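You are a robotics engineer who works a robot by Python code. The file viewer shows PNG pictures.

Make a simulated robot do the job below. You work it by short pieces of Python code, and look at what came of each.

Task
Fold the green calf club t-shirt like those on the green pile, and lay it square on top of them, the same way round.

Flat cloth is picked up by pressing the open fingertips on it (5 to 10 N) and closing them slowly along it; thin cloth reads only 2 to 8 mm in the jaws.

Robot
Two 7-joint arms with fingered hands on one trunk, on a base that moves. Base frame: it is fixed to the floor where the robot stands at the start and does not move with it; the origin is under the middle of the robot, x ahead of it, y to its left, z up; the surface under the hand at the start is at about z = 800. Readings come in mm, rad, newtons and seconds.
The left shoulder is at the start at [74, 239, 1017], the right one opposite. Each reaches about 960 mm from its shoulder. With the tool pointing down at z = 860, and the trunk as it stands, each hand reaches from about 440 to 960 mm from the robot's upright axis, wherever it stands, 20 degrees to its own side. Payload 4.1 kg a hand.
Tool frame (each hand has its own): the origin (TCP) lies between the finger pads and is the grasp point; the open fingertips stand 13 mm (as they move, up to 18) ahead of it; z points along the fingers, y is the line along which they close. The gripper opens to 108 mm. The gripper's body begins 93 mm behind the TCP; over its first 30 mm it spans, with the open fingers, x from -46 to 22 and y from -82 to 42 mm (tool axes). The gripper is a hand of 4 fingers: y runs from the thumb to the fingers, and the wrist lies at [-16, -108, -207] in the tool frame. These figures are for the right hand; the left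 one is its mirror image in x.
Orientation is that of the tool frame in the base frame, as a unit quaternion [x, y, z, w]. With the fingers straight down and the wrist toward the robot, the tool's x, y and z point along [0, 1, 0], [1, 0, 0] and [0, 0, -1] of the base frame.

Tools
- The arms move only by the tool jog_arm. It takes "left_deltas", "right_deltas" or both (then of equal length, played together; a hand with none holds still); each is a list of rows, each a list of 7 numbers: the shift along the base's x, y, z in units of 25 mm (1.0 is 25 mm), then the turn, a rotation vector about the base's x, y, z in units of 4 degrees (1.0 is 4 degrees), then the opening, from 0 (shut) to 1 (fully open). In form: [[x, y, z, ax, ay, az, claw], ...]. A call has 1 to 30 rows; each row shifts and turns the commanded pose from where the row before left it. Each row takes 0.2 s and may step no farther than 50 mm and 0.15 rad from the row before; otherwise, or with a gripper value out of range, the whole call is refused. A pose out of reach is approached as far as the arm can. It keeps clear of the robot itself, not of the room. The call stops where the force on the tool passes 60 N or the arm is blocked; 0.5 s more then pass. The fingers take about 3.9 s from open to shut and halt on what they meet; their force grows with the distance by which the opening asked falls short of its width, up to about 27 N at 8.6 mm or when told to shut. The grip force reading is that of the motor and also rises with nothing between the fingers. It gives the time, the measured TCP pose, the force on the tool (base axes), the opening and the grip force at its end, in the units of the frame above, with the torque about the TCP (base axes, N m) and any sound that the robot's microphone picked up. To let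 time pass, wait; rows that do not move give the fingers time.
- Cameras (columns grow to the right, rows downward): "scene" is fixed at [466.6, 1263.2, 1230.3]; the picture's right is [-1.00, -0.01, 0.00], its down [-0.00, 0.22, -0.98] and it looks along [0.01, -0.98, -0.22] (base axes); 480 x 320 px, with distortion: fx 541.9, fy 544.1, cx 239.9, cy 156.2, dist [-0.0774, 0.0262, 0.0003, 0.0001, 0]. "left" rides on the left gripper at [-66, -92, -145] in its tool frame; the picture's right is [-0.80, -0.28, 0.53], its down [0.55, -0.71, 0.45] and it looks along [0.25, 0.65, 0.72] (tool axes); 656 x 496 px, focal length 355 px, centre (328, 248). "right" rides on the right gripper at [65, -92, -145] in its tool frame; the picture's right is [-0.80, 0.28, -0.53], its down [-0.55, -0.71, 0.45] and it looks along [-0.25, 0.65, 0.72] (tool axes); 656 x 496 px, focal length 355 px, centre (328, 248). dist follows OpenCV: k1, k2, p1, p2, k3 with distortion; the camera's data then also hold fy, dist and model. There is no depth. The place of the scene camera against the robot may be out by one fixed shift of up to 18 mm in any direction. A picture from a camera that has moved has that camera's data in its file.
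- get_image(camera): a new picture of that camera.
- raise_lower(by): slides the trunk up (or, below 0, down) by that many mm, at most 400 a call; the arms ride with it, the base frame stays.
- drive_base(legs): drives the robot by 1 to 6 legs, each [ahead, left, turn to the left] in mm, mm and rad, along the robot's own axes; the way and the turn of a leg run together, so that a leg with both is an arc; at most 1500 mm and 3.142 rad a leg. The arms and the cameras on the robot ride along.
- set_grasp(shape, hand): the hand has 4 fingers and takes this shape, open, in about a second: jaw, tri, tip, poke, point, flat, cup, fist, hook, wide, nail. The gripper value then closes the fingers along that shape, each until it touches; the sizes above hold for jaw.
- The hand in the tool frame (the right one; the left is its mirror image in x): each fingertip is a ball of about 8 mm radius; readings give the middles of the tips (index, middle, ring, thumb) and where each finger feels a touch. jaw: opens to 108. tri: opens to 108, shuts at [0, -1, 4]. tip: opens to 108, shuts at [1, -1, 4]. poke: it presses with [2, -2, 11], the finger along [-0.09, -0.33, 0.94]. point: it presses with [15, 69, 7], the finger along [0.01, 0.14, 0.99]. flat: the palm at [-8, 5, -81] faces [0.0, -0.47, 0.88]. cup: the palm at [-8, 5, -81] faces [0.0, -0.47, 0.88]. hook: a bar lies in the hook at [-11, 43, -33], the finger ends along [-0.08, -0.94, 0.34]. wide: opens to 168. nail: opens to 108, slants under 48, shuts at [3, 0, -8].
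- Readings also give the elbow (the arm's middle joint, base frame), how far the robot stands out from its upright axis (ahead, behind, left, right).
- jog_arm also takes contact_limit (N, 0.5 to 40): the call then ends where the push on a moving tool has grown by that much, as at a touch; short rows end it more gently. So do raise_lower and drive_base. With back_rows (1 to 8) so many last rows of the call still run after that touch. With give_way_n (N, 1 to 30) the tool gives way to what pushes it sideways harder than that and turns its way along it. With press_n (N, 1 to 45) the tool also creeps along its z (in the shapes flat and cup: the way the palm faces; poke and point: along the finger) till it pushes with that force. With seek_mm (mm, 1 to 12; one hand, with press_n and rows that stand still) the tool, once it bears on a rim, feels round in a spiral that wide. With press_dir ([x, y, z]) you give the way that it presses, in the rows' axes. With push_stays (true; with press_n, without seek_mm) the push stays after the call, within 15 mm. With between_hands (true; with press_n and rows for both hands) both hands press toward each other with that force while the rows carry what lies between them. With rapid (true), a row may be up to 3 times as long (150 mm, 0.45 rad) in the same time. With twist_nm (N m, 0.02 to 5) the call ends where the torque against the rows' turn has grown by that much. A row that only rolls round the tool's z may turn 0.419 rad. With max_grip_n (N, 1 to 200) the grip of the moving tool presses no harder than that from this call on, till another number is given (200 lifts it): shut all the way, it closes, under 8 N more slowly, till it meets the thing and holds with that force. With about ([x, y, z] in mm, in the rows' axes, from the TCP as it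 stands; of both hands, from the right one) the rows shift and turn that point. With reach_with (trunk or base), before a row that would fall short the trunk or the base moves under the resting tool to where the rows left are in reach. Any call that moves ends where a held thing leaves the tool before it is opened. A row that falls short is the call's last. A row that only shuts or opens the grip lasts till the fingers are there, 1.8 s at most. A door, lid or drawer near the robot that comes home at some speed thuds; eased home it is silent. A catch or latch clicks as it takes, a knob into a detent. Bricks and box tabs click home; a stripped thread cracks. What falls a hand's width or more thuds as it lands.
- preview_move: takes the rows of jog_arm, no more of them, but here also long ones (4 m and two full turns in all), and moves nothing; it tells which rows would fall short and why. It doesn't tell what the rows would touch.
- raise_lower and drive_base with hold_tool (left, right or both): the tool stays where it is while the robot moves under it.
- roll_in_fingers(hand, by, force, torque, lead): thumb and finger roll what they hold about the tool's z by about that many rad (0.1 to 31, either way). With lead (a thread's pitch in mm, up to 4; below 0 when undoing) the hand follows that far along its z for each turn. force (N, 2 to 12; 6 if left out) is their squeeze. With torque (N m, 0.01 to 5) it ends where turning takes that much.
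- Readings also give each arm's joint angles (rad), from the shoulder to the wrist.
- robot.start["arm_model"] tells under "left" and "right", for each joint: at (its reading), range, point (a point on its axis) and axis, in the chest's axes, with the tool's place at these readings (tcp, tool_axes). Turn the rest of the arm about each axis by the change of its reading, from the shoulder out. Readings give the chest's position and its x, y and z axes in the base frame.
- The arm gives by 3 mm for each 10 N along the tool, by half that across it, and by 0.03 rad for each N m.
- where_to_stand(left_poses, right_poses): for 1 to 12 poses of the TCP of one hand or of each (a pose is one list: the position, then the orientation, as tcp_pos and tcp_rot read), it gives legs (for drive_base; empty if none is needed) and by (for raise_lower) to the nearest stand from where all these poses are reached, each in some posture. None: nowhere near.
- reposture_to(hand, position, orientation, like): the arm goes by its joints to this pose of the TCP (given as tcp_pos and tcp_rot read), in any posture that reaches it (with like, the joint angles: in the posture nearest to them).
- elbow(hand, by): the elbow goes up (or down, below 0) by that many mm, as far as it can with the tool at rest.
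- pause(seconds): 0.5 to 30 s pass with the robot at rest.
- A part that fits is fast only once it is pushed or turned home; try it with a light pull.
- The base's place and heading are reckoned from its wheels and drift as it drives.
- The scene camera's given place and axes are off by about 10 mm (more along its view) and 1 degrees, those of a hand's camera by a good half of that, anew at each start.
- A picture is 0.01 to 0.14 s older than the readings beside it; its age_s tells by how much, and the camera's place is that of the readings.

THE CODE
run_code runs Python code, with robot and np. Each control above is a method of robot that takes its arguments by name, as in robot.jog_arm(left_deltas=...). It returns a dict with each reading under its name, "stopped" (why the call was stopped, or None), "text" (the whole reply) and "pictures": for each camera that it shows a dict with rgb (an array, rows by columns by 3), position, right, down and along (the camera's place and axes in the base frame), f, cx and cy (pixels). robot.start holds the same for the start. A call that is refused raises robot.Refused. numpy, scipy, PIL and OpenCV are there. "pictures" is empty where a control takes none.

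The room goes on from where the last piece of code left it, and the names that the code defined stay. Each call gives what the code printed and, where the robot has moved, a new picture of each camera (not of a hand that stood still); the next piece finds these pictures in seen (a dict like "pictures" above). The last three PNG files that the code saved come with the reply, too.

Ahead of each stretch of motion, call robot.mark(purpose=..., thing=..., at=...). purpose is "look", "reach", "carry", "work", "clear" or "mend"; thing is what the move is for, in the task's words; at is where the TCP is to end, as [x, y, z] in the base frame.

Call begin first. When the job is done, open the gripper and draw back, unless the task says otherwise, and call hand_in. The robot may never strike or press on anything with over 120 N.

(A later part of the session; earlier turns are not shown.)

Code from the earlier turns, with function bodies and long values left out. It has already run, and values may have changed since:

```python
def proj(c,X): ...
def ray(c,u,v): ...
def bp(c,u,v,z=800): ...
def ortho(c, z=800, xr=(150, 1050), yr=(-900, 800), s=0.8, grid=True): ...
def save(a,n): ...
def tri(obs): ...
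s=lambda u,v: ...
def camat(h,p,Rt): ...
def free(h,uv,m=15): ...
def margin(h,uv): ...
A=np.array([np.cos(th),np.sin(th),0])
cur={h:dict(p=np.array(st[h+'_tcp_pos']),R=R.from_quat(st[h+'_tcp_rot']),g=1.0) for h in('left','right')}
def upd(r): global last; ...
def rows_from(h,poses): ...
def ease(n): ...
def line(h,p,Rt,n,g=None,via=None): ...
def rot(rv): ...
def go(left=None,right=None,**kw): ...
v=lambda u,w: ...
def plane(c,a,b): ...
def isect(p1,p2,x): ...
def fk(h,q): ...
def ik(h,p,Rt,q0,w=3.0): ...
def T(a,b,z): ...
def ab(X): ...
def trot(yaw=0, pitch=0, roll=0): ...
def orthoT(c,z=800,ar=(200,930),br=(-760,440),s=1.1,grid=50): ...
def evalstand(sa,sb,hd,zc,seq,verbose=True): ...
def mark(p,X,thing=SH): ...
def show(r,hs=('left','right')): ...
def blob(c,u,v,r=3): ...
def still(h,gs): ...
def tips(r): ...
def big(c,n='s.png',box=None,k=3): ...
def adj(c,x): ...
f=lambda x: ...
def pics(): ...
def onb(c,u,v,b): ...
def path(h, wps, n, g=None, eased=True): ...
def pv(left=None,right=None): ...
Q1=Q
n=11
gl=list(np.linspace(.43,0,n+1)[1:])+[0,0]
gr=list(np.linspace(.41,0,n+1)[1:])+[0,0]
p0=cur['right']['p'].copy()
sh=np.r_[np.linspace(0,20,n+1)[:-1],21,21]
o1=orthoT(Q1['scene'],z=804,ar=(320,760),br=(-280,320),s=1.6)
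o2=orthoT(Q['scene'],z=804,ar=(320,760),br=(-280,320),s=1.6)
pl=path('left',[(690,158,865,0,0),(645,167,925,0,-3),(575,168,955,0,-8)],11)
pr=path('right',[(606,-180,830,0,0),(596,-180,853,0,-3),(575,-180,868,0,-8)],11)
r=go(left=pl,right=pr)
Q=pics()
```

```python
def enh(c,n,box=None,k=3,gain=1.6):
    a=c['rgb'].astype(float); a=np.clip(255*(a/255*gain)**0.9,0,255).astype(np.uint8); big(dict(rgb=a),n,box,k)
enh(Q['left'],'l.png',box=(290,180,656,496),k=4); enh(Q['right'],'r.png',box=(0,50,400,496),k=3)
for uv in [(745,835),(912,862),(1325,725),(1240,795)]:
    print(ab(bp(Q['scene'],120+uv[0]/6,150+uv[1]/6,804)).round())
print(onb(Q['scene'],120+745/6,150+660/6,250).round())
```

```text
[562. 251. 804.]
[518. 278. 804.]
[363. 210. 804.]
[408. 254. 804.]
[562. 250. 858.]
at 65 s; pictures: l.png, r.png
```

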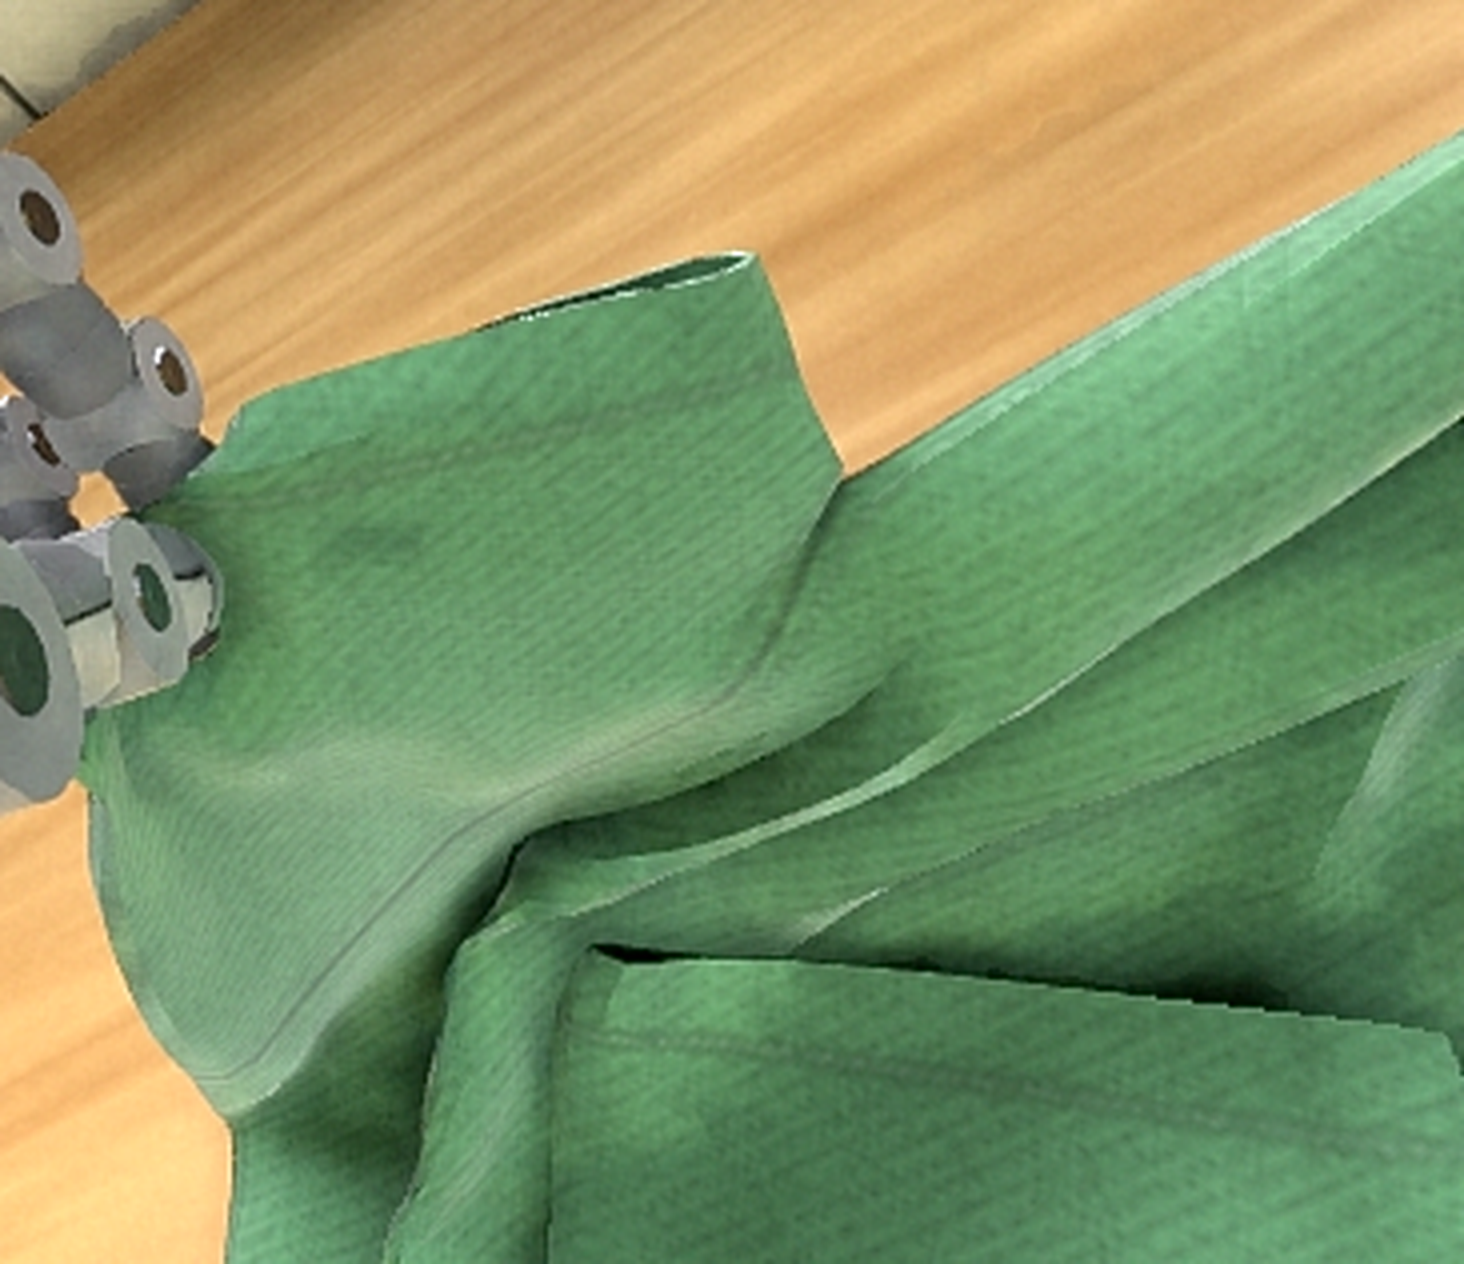

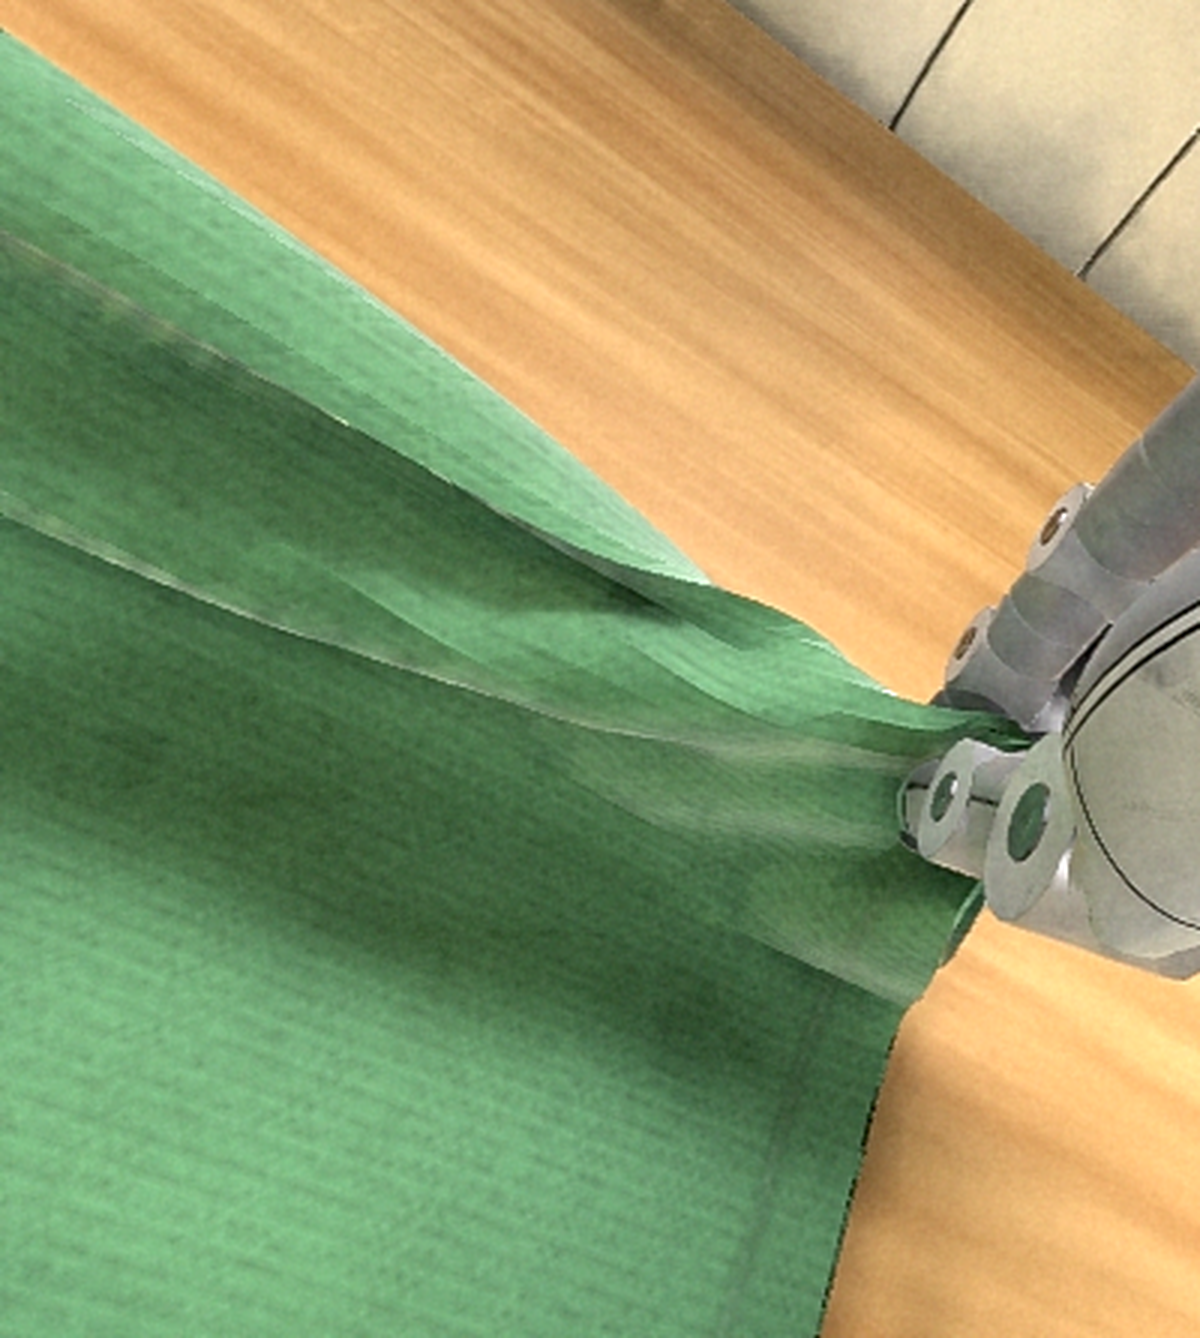

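```python
pl=path('left',[(520,168,930,0,-14),(475,168,885,0,-20),(445,168,840,0,-24)],11); pr=path('right',[(560,-180,860,0,-14),(545,-180,850,0,-21),(534,-180,836,0,-27)],11)
if pv(pl,pr):
    r=go(left=pl,right=pr); tips(r)
    Q=pics(); big(Q['scene'],box=(150,170,390,310),k=6)
    save(np.hstack([orthoT(Q['left'],z=812,ar=(340,640),br=(-20,320),s=2),orthoT(Q['right'],z=812,ar=(340,640),br=(-260,80),s=2)]),'o2.png')
```

```text
every row is in reach
left fingertips at the last pose, as now bent (base frame): [[410.0, 257.0, 840.0], [401.0, 276.0, 839.0], [393.0, 291.0, 840.0], [396.0, 261.0, 840.0]]
right fingertips at the last pose, as now bent (base frame): [[573.0, -48.0, 838.0], [571.0, -64.0, 837.0], [569.0, -82.0, 838.0], [560.0, -54.0, 835.0]]
t 68.8 stopped: None base [-1.8, -1.7, 0.231] chest [2.1, 0.8, 1264.9]
  left ab [444.  167.4 840.2] ypr [ -0.1 -23.7   0. ] F [-0.2, -0.2, 0.4] open 0.8 grip 27.1 elb [ 84. 466. 955.] q [-0.003, 0.702, -1.033, 2.22, -0.681, -1.213, 1.337]
  right ab [ 533.5 -180.6  836.4] ypr [ -0.1 -26.8   0.1] F [-1.7, 0.7, -0.1] open 1.3 grip 26.8 elb [  66. -375.  906.] q [-0.073, 0.41, -0.649, 2.04, -0.56, -0.934, 0.967]
   left_fingertips [[-10.9, 11.6, 5.4], [10.6, 7.7, 4.0], [26.6, 2.7, 0.6], [-2.7, 0.6, 0.7]]
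   right_fingertips [[5.2, 12.4, 4.6], [-9.6, 6.7, 4.1], [-26.4, 3.4, 0.1], [2.7, -0.6, 0.0]]
at 69 s; pictures: scene, right, left, s.png, o2.png
```

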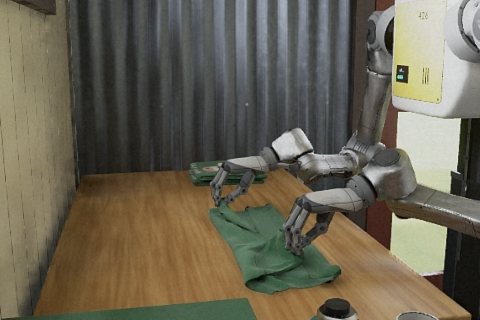

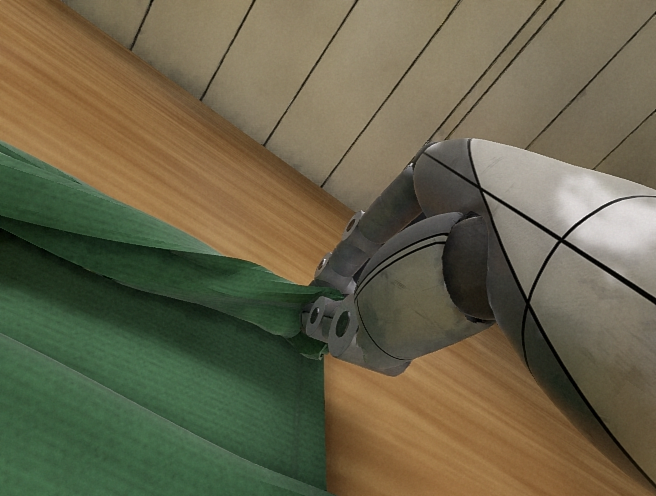

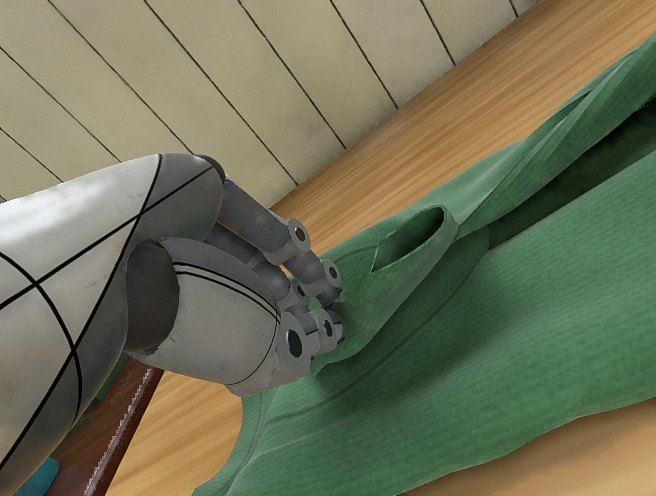

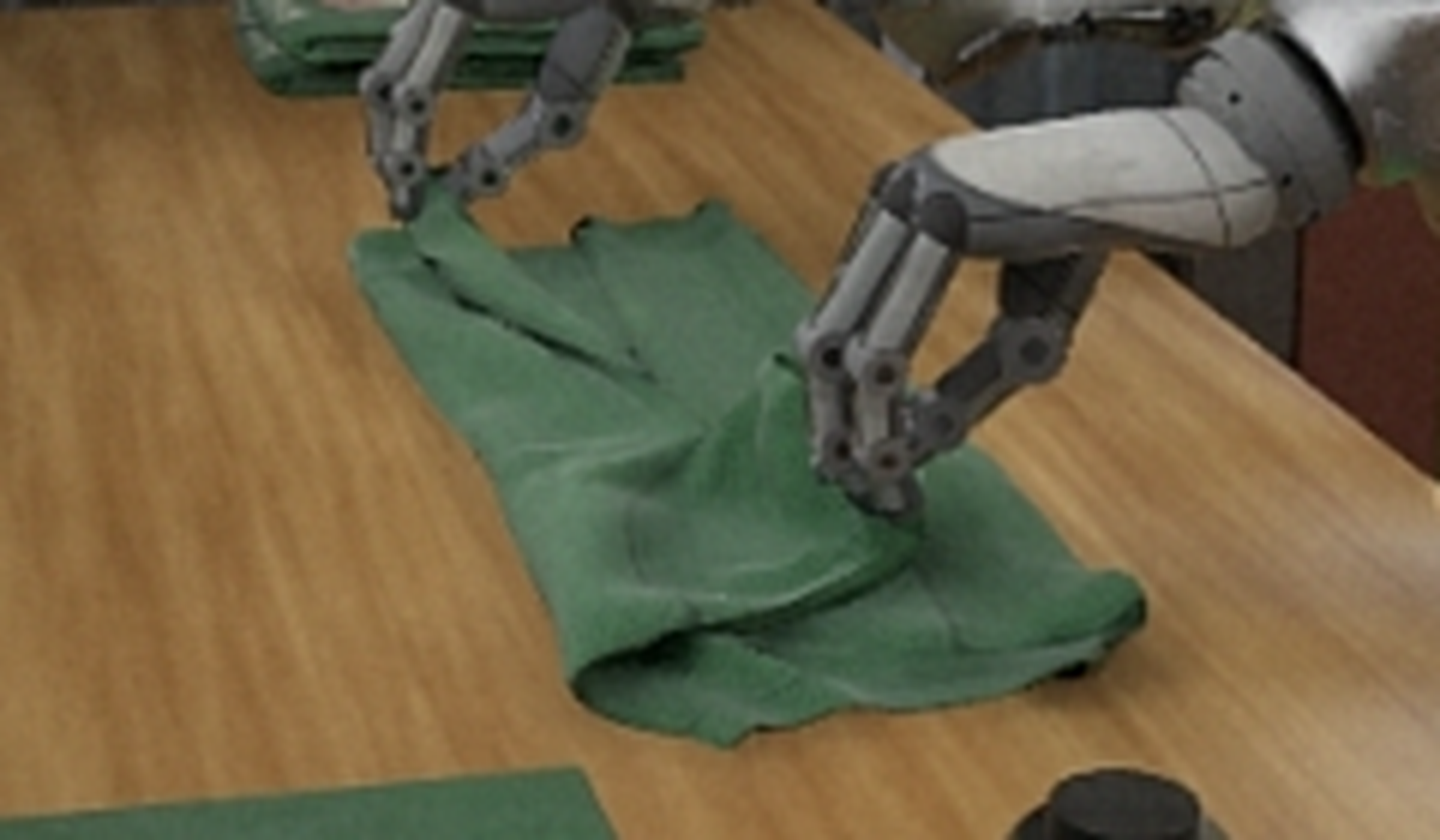

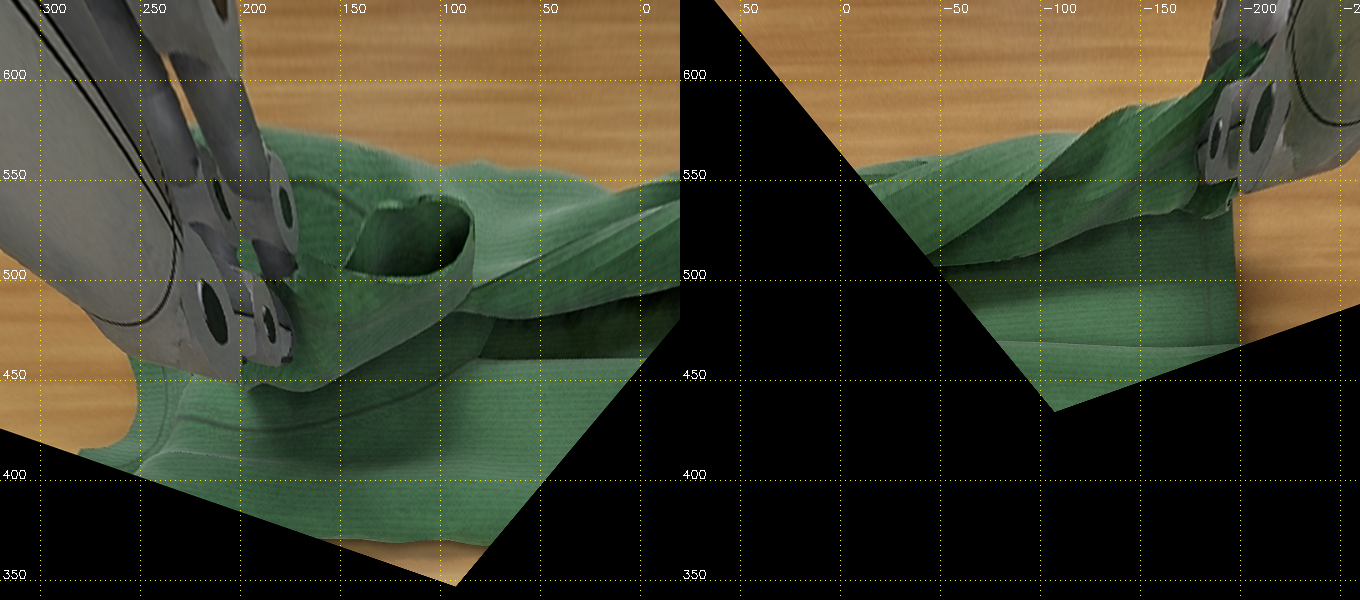

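```python
for uv in [(350,250),(410,360),(480,460),(530,570),(572,680)]:
    print(ab(bp(Q['scene'],150+uv[0]/6,170+uv[1]/6,810)).round())
mark('clear',T(444,168,845))
gs=[.12,.25,.38,.45,.45]
r=go(left=path('left',[(440,168,843,0,-24)],5,g=gs),right=path('right',[(530,-180,839,0,-27)],5,g=gs))
Q=pics(); big(Q['scene'],box=(150,170,390,310),k=6)
```

```text
[ 559. -197.  810.]
[557. -53. 810.]
[550.  57. 810.]
[553. 157. 810.]
[557. 241. 810.]
t 70.9 stopped: None base [-1.8, -1.7, 0.231] chest [2.0, 0.8, 1264.9]
  left ab [440.1 168.7 843.2] ypr [ -0.  -24.1  -0.2] F [1.3, 0.2, -0.4] open 39.7 grip 0.2 elb [ 79. 467. 956.] q [-0.016, 0.707, -1.031, 2.231, -0.695, -1.21, 1.34]
  right ab [ 530.1 -179.9  839.2] ypr [  0.  -27.2  -0.1] F [-1.4, 1.5, 0.3] open 43.1 grip 0.0 elb [  63. -374.  905.] q [-0.082, 0.408, -0.651, 2.051, -0.576, -0.934, 0.965]
at 71 s; pictures: scene, right, left, s.png
```

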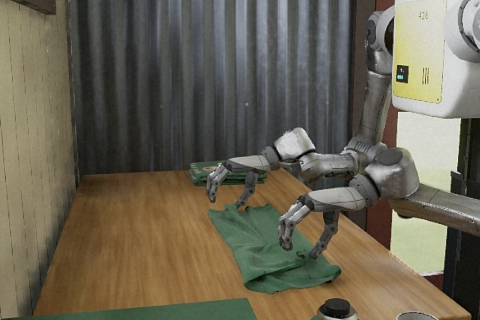

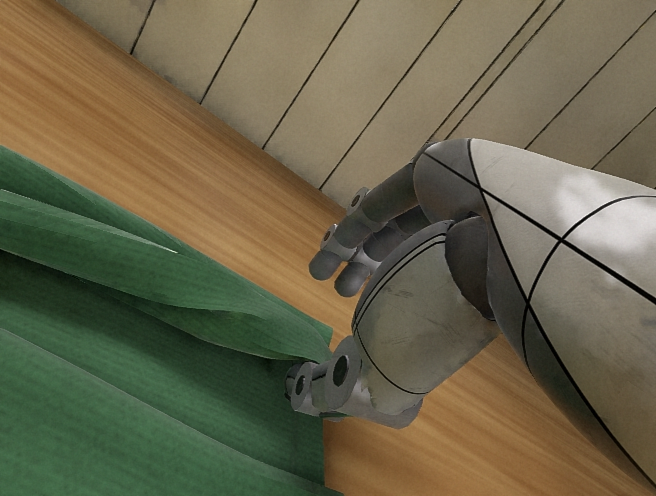

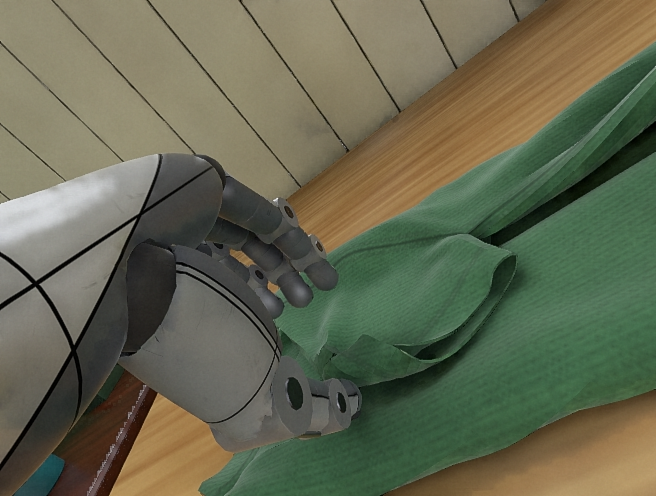

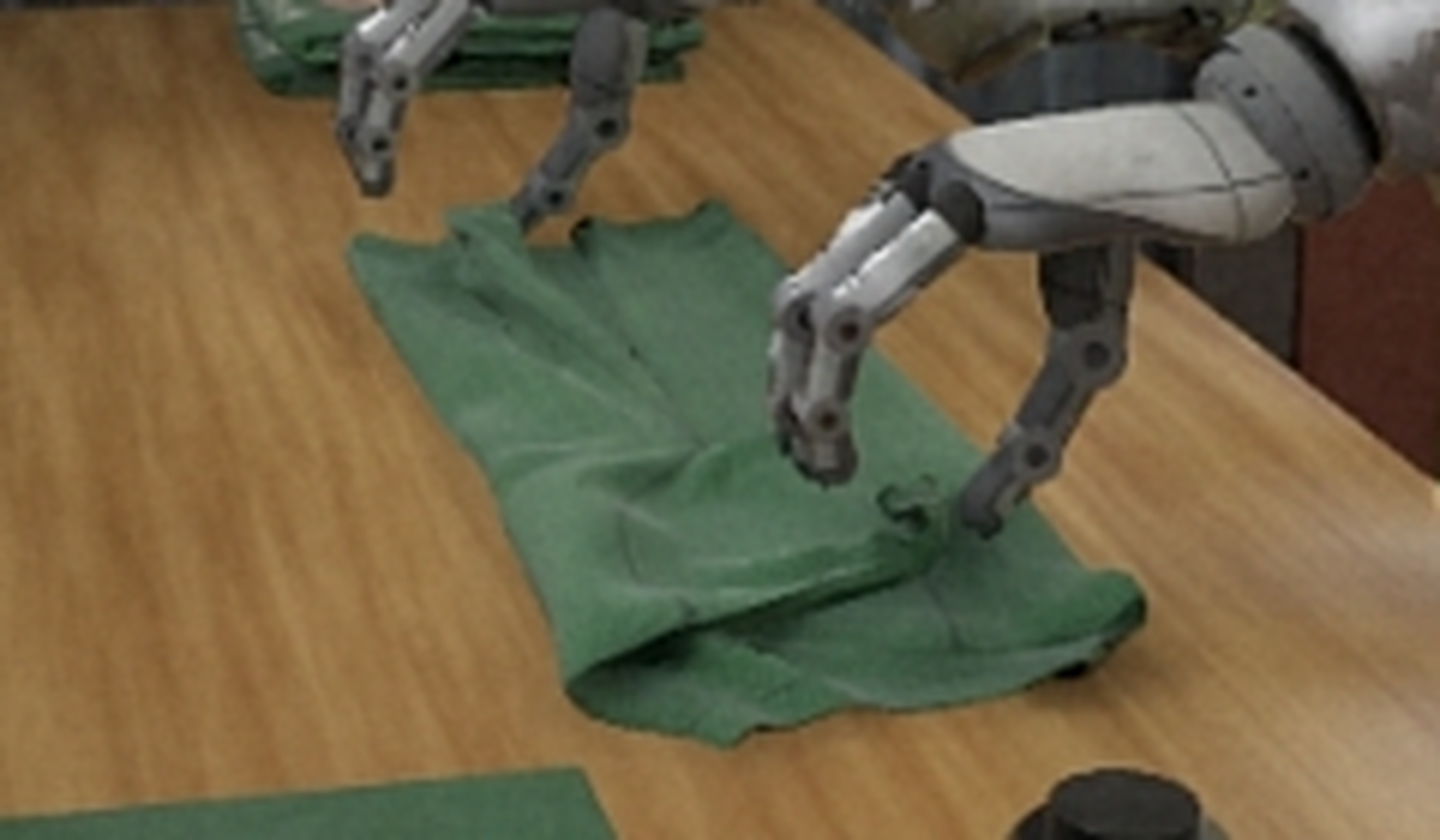

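```python
enh(Q['left'],'l.png',box=(260,130,656,440),k=4,gain=1.3); enh(Q['right'],'r.png',box=(0,130,400,496),k=3,gain=1.5)
save(np.vstack([np.hstack([orthoT(Q['left'],z=815,ar=(340,600),br=(-20,320),s=2),orthoT(Q['right'],z=815,ar=(340,600),br=(-260,80),s=2)]),orthoT(Q['scene'],z=815,ar=(340,600),br=(-360,320),s=2)]),'o2.png')
```

```text
at 71 s; pictures: l.png, r.png, o2.png
```

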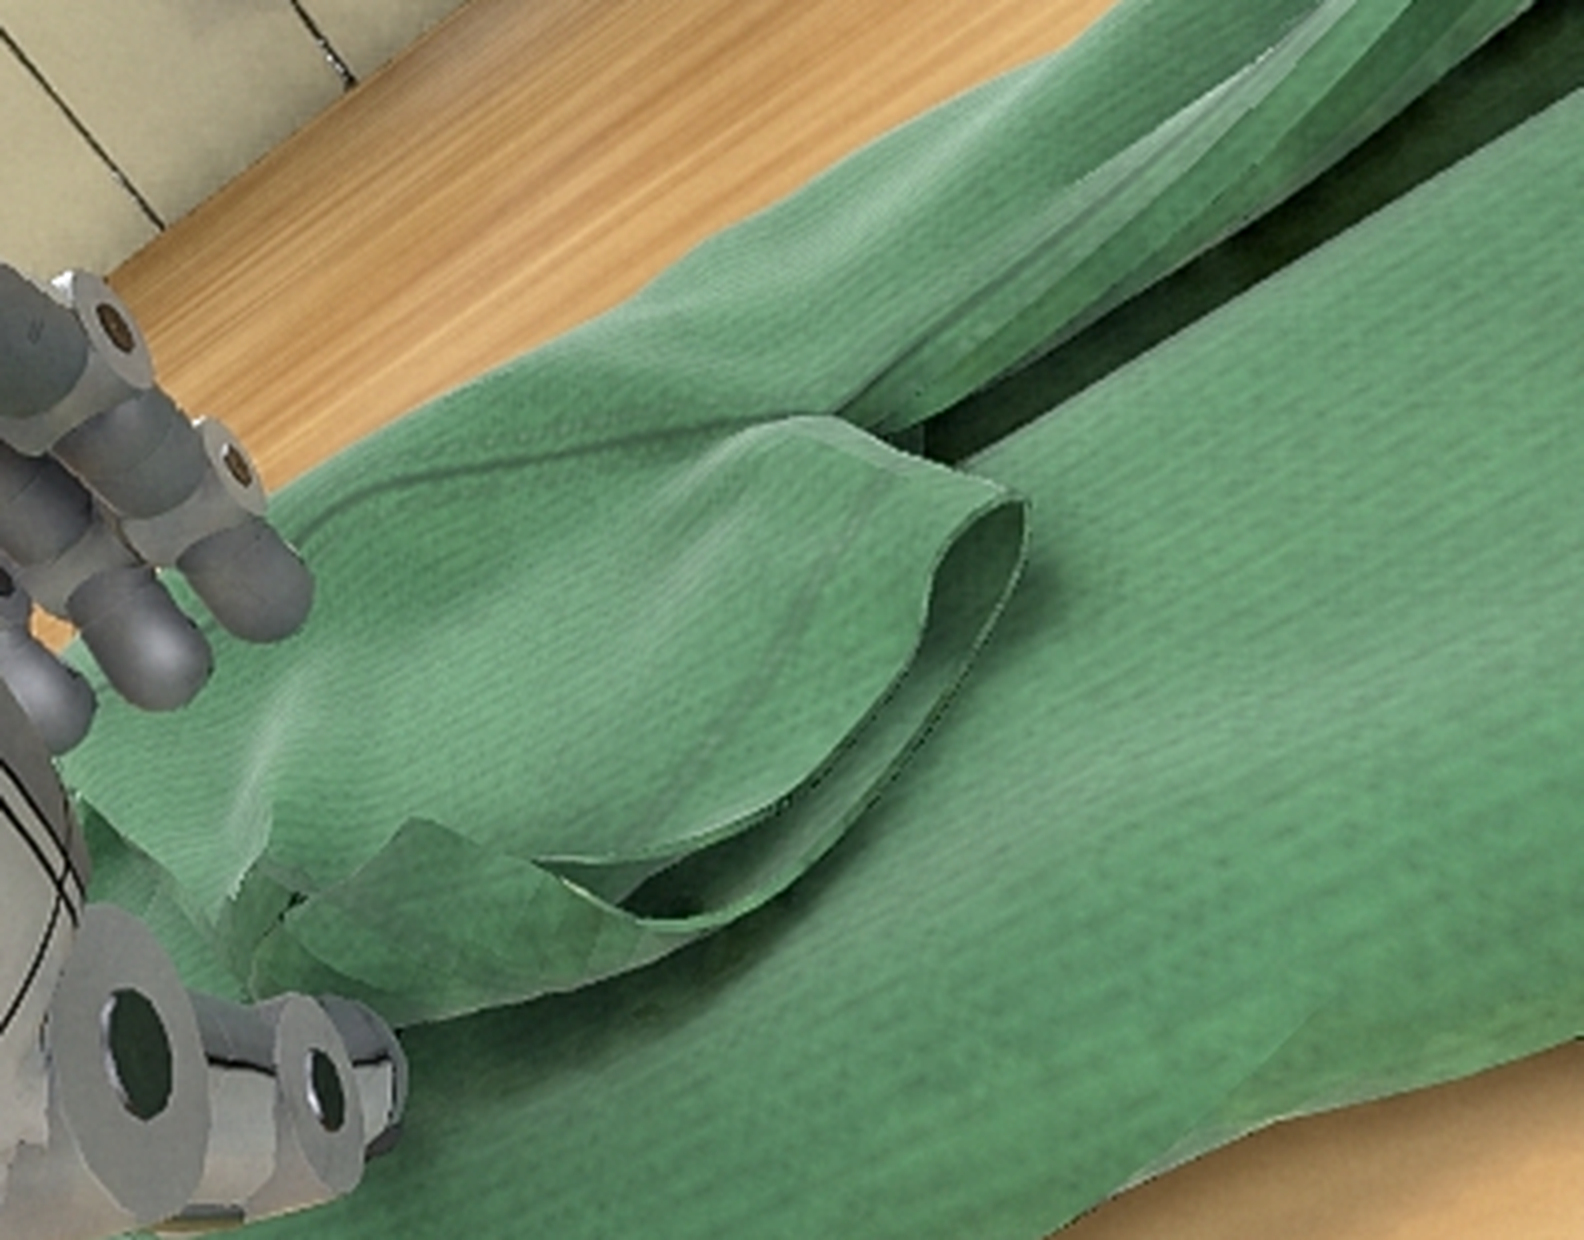

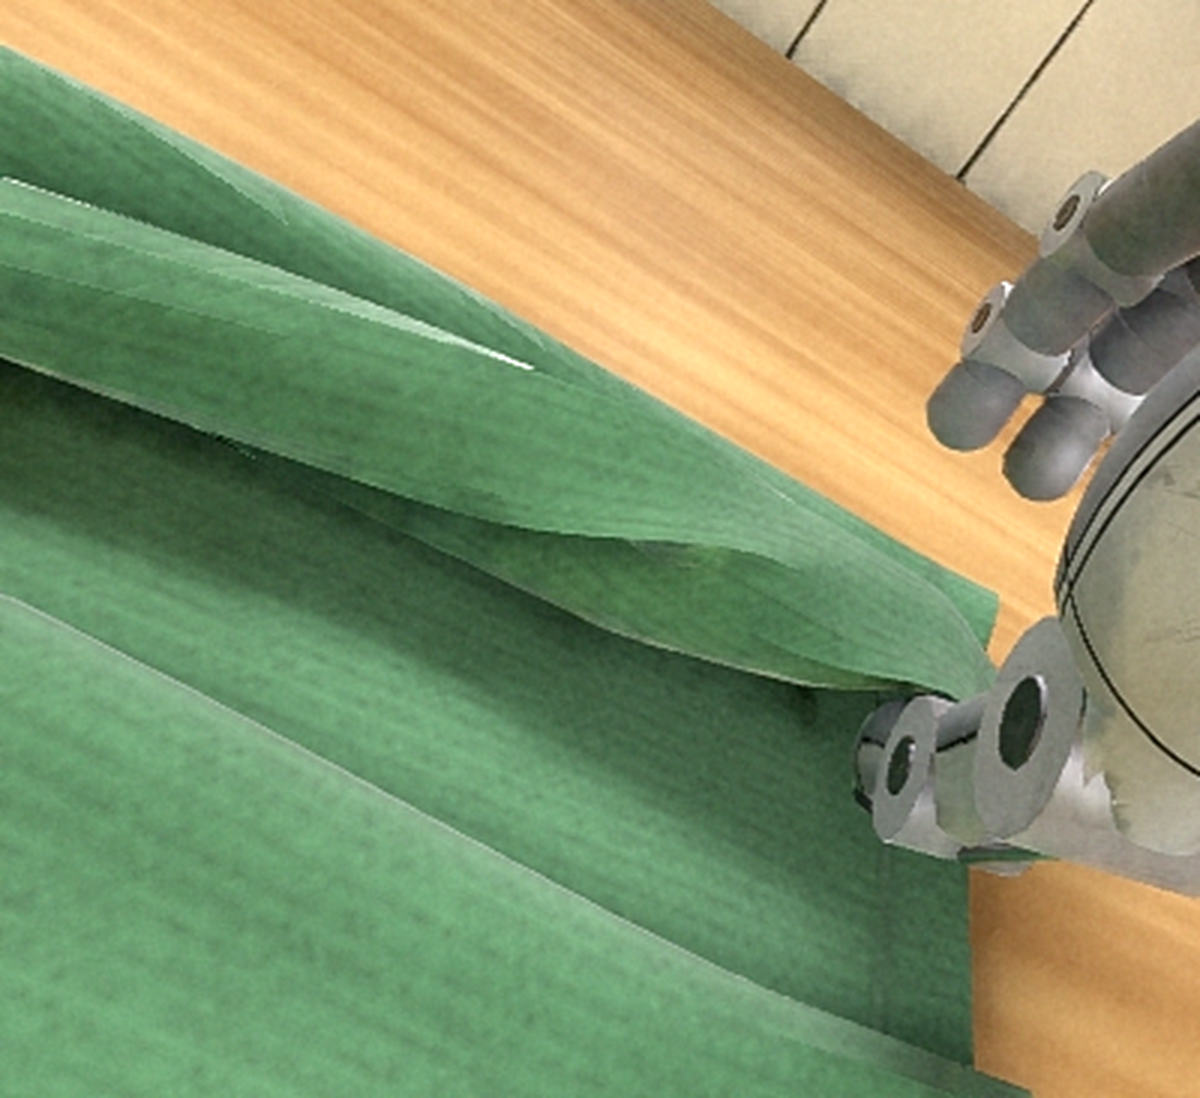

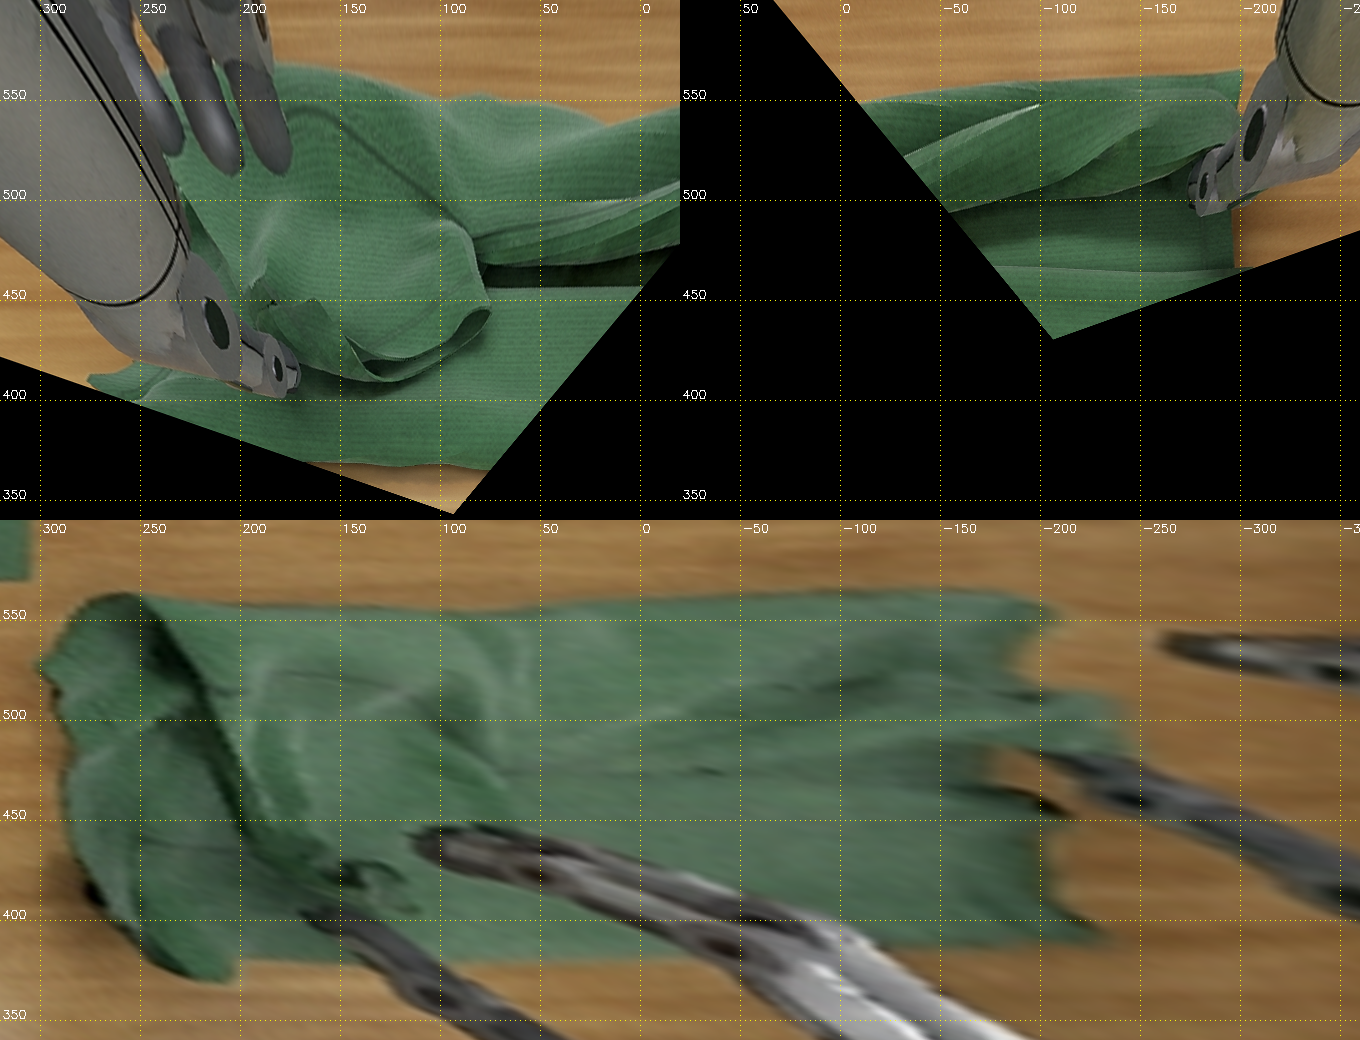

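```python
QA=Q
def tcp_for(tip,yaw,pit,y,z=4,x=0,roll=0):
    X=T(*tip)-trot(yaw,pit,roll).apply([x,y,z]); return (*ab(X),yaw,pit,roll)
mark('work',T(*tcp_for((395,160,826),0,10,40)[:3]))
pl=path('left',[tcp_for((470,162,850),0,-5,36),tcp_for((472,160,842),0,10,40)],7,g=0.6)
pr=path('right',[tcp_for((556,-168,848),0,-8,36),tcp_for((548,-150,838),0,10,40)],7,g=0.6)
if pv(pl,pr):
    r=go(left=pl,right=pr)
    Q=pics(); big(Q['scene'],box=(150,170,390,310),k=6)
    save(np.hstack([orthoT(Q['left'],z=815,ar=(340,600),br=(-20,320),s=2),orthoT(Q['right'],z=815,ar=(340,600),br=(-260,80),s=2)]),'o2.png')
```

```text
every row is in reach
left fingertips at the last pose, as now bent (base frame): [[418.0, 252.0, 841.0], [414.0, 269.0, 843.0], [412.0, 287.0, 845.0], [355.0, 249.0, 854.0]]
right fingertips at the last pose, as now bent (base frame): [[557.0, -16.0, 840.0], [562.0, -35.0, 839.0], [567.0, -51.0, 843.0], [499.0, -42.0, 851.0]]
t 72.9 stopped: None base [-1.8, -1.7, 0.231] chest [3.5, 1.1, 1265.3]
  left ab [433.1 160.2 852.8] ypr [0.3 9.8 0.6] F [-0.9, 0.8, -1.3] open 63.8 grip 0.1 elb [184. 438. 956.] q [0.244, 0.621, -0.88, 2.367, 0.161, -1.756, 1.105]
  right ab [ 509.1 -150.1  849.2] ypr [-0.  10.2  0.1] F [0.2, 0.1, -1.4] open 64.2 grip 0.0 elb [ 194. -346.  917.] q [0.246, 0.344, -0.606, 2.133, 0.119, -1.756, 0.764]
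at 73 s; pictures: scene, right, left, s.png, o2.png
```

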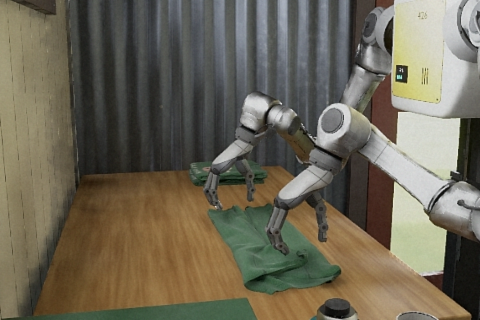

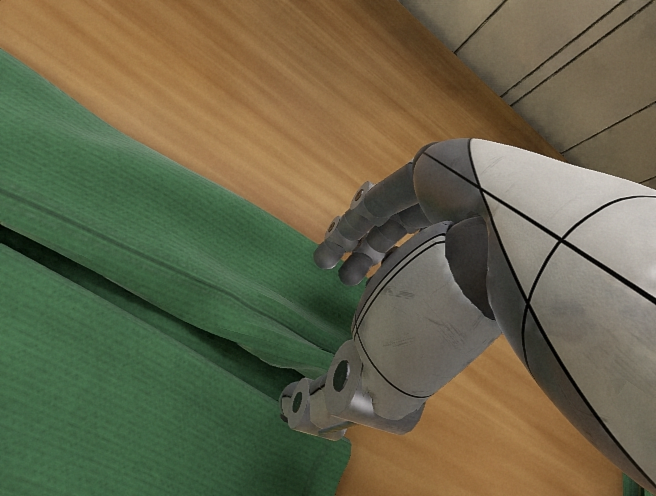

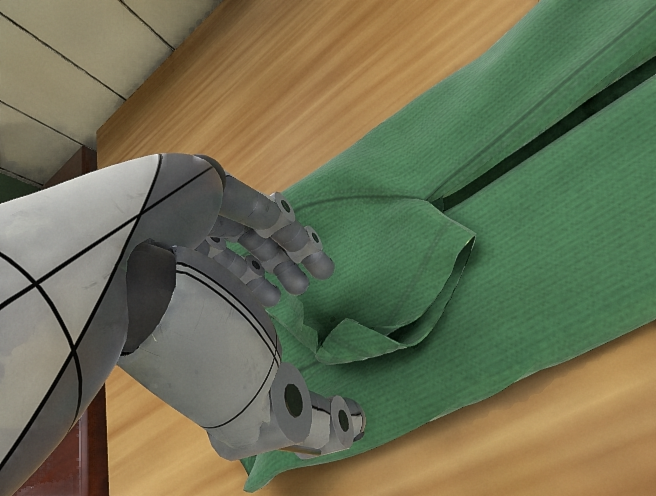

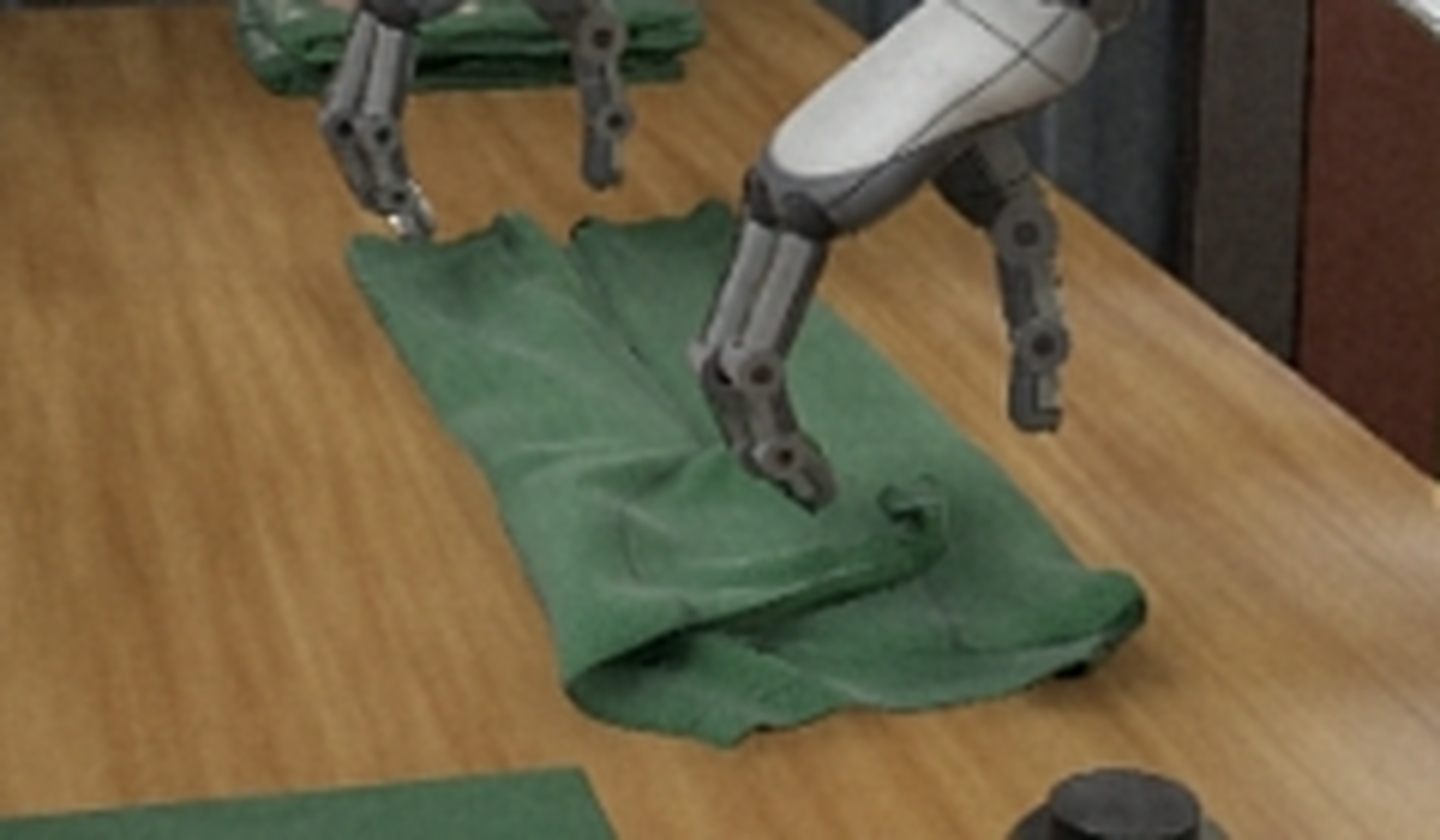

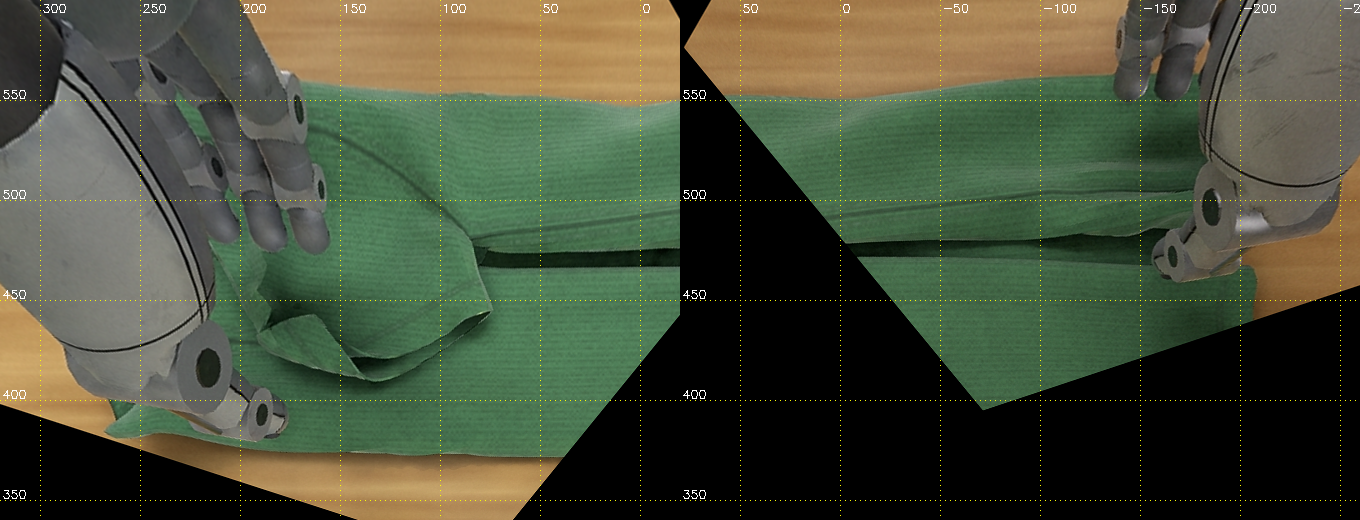

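```python
for n,a_,b_ in [('peak',(363,335),(346,319)),('cuff corner',(515.5,255),(474,236)),('crumple',(322,377),(317,360)),('pit',(468,233),(428,201))]:
    X,e=tri([(QA['left'],*a_),(Q['left'],*b_)]); print(n,ab(X).round(),e)
enh(Q['left'],'l.png',box=(220,150,560,496),k=4,gain=1.3); enh(Q['right'],'r.png',box=(100,150,400,496),k=3,gain=1.5)
```

```text
peak [439. 159. 825.] [np.float64(0.7), np.float64(0.7)]
cuff corner [445.  75. 814.] [np.float64(0.3), np.float64(0.3)]
crumple [427. 186. 825.] [np.float64(0.6), np.float64(0.6)]
pit [478.  84. 817.] [np.float64(0.1), np.float64(0.1)]
at 73 s; pictures: l.png, r.png
```

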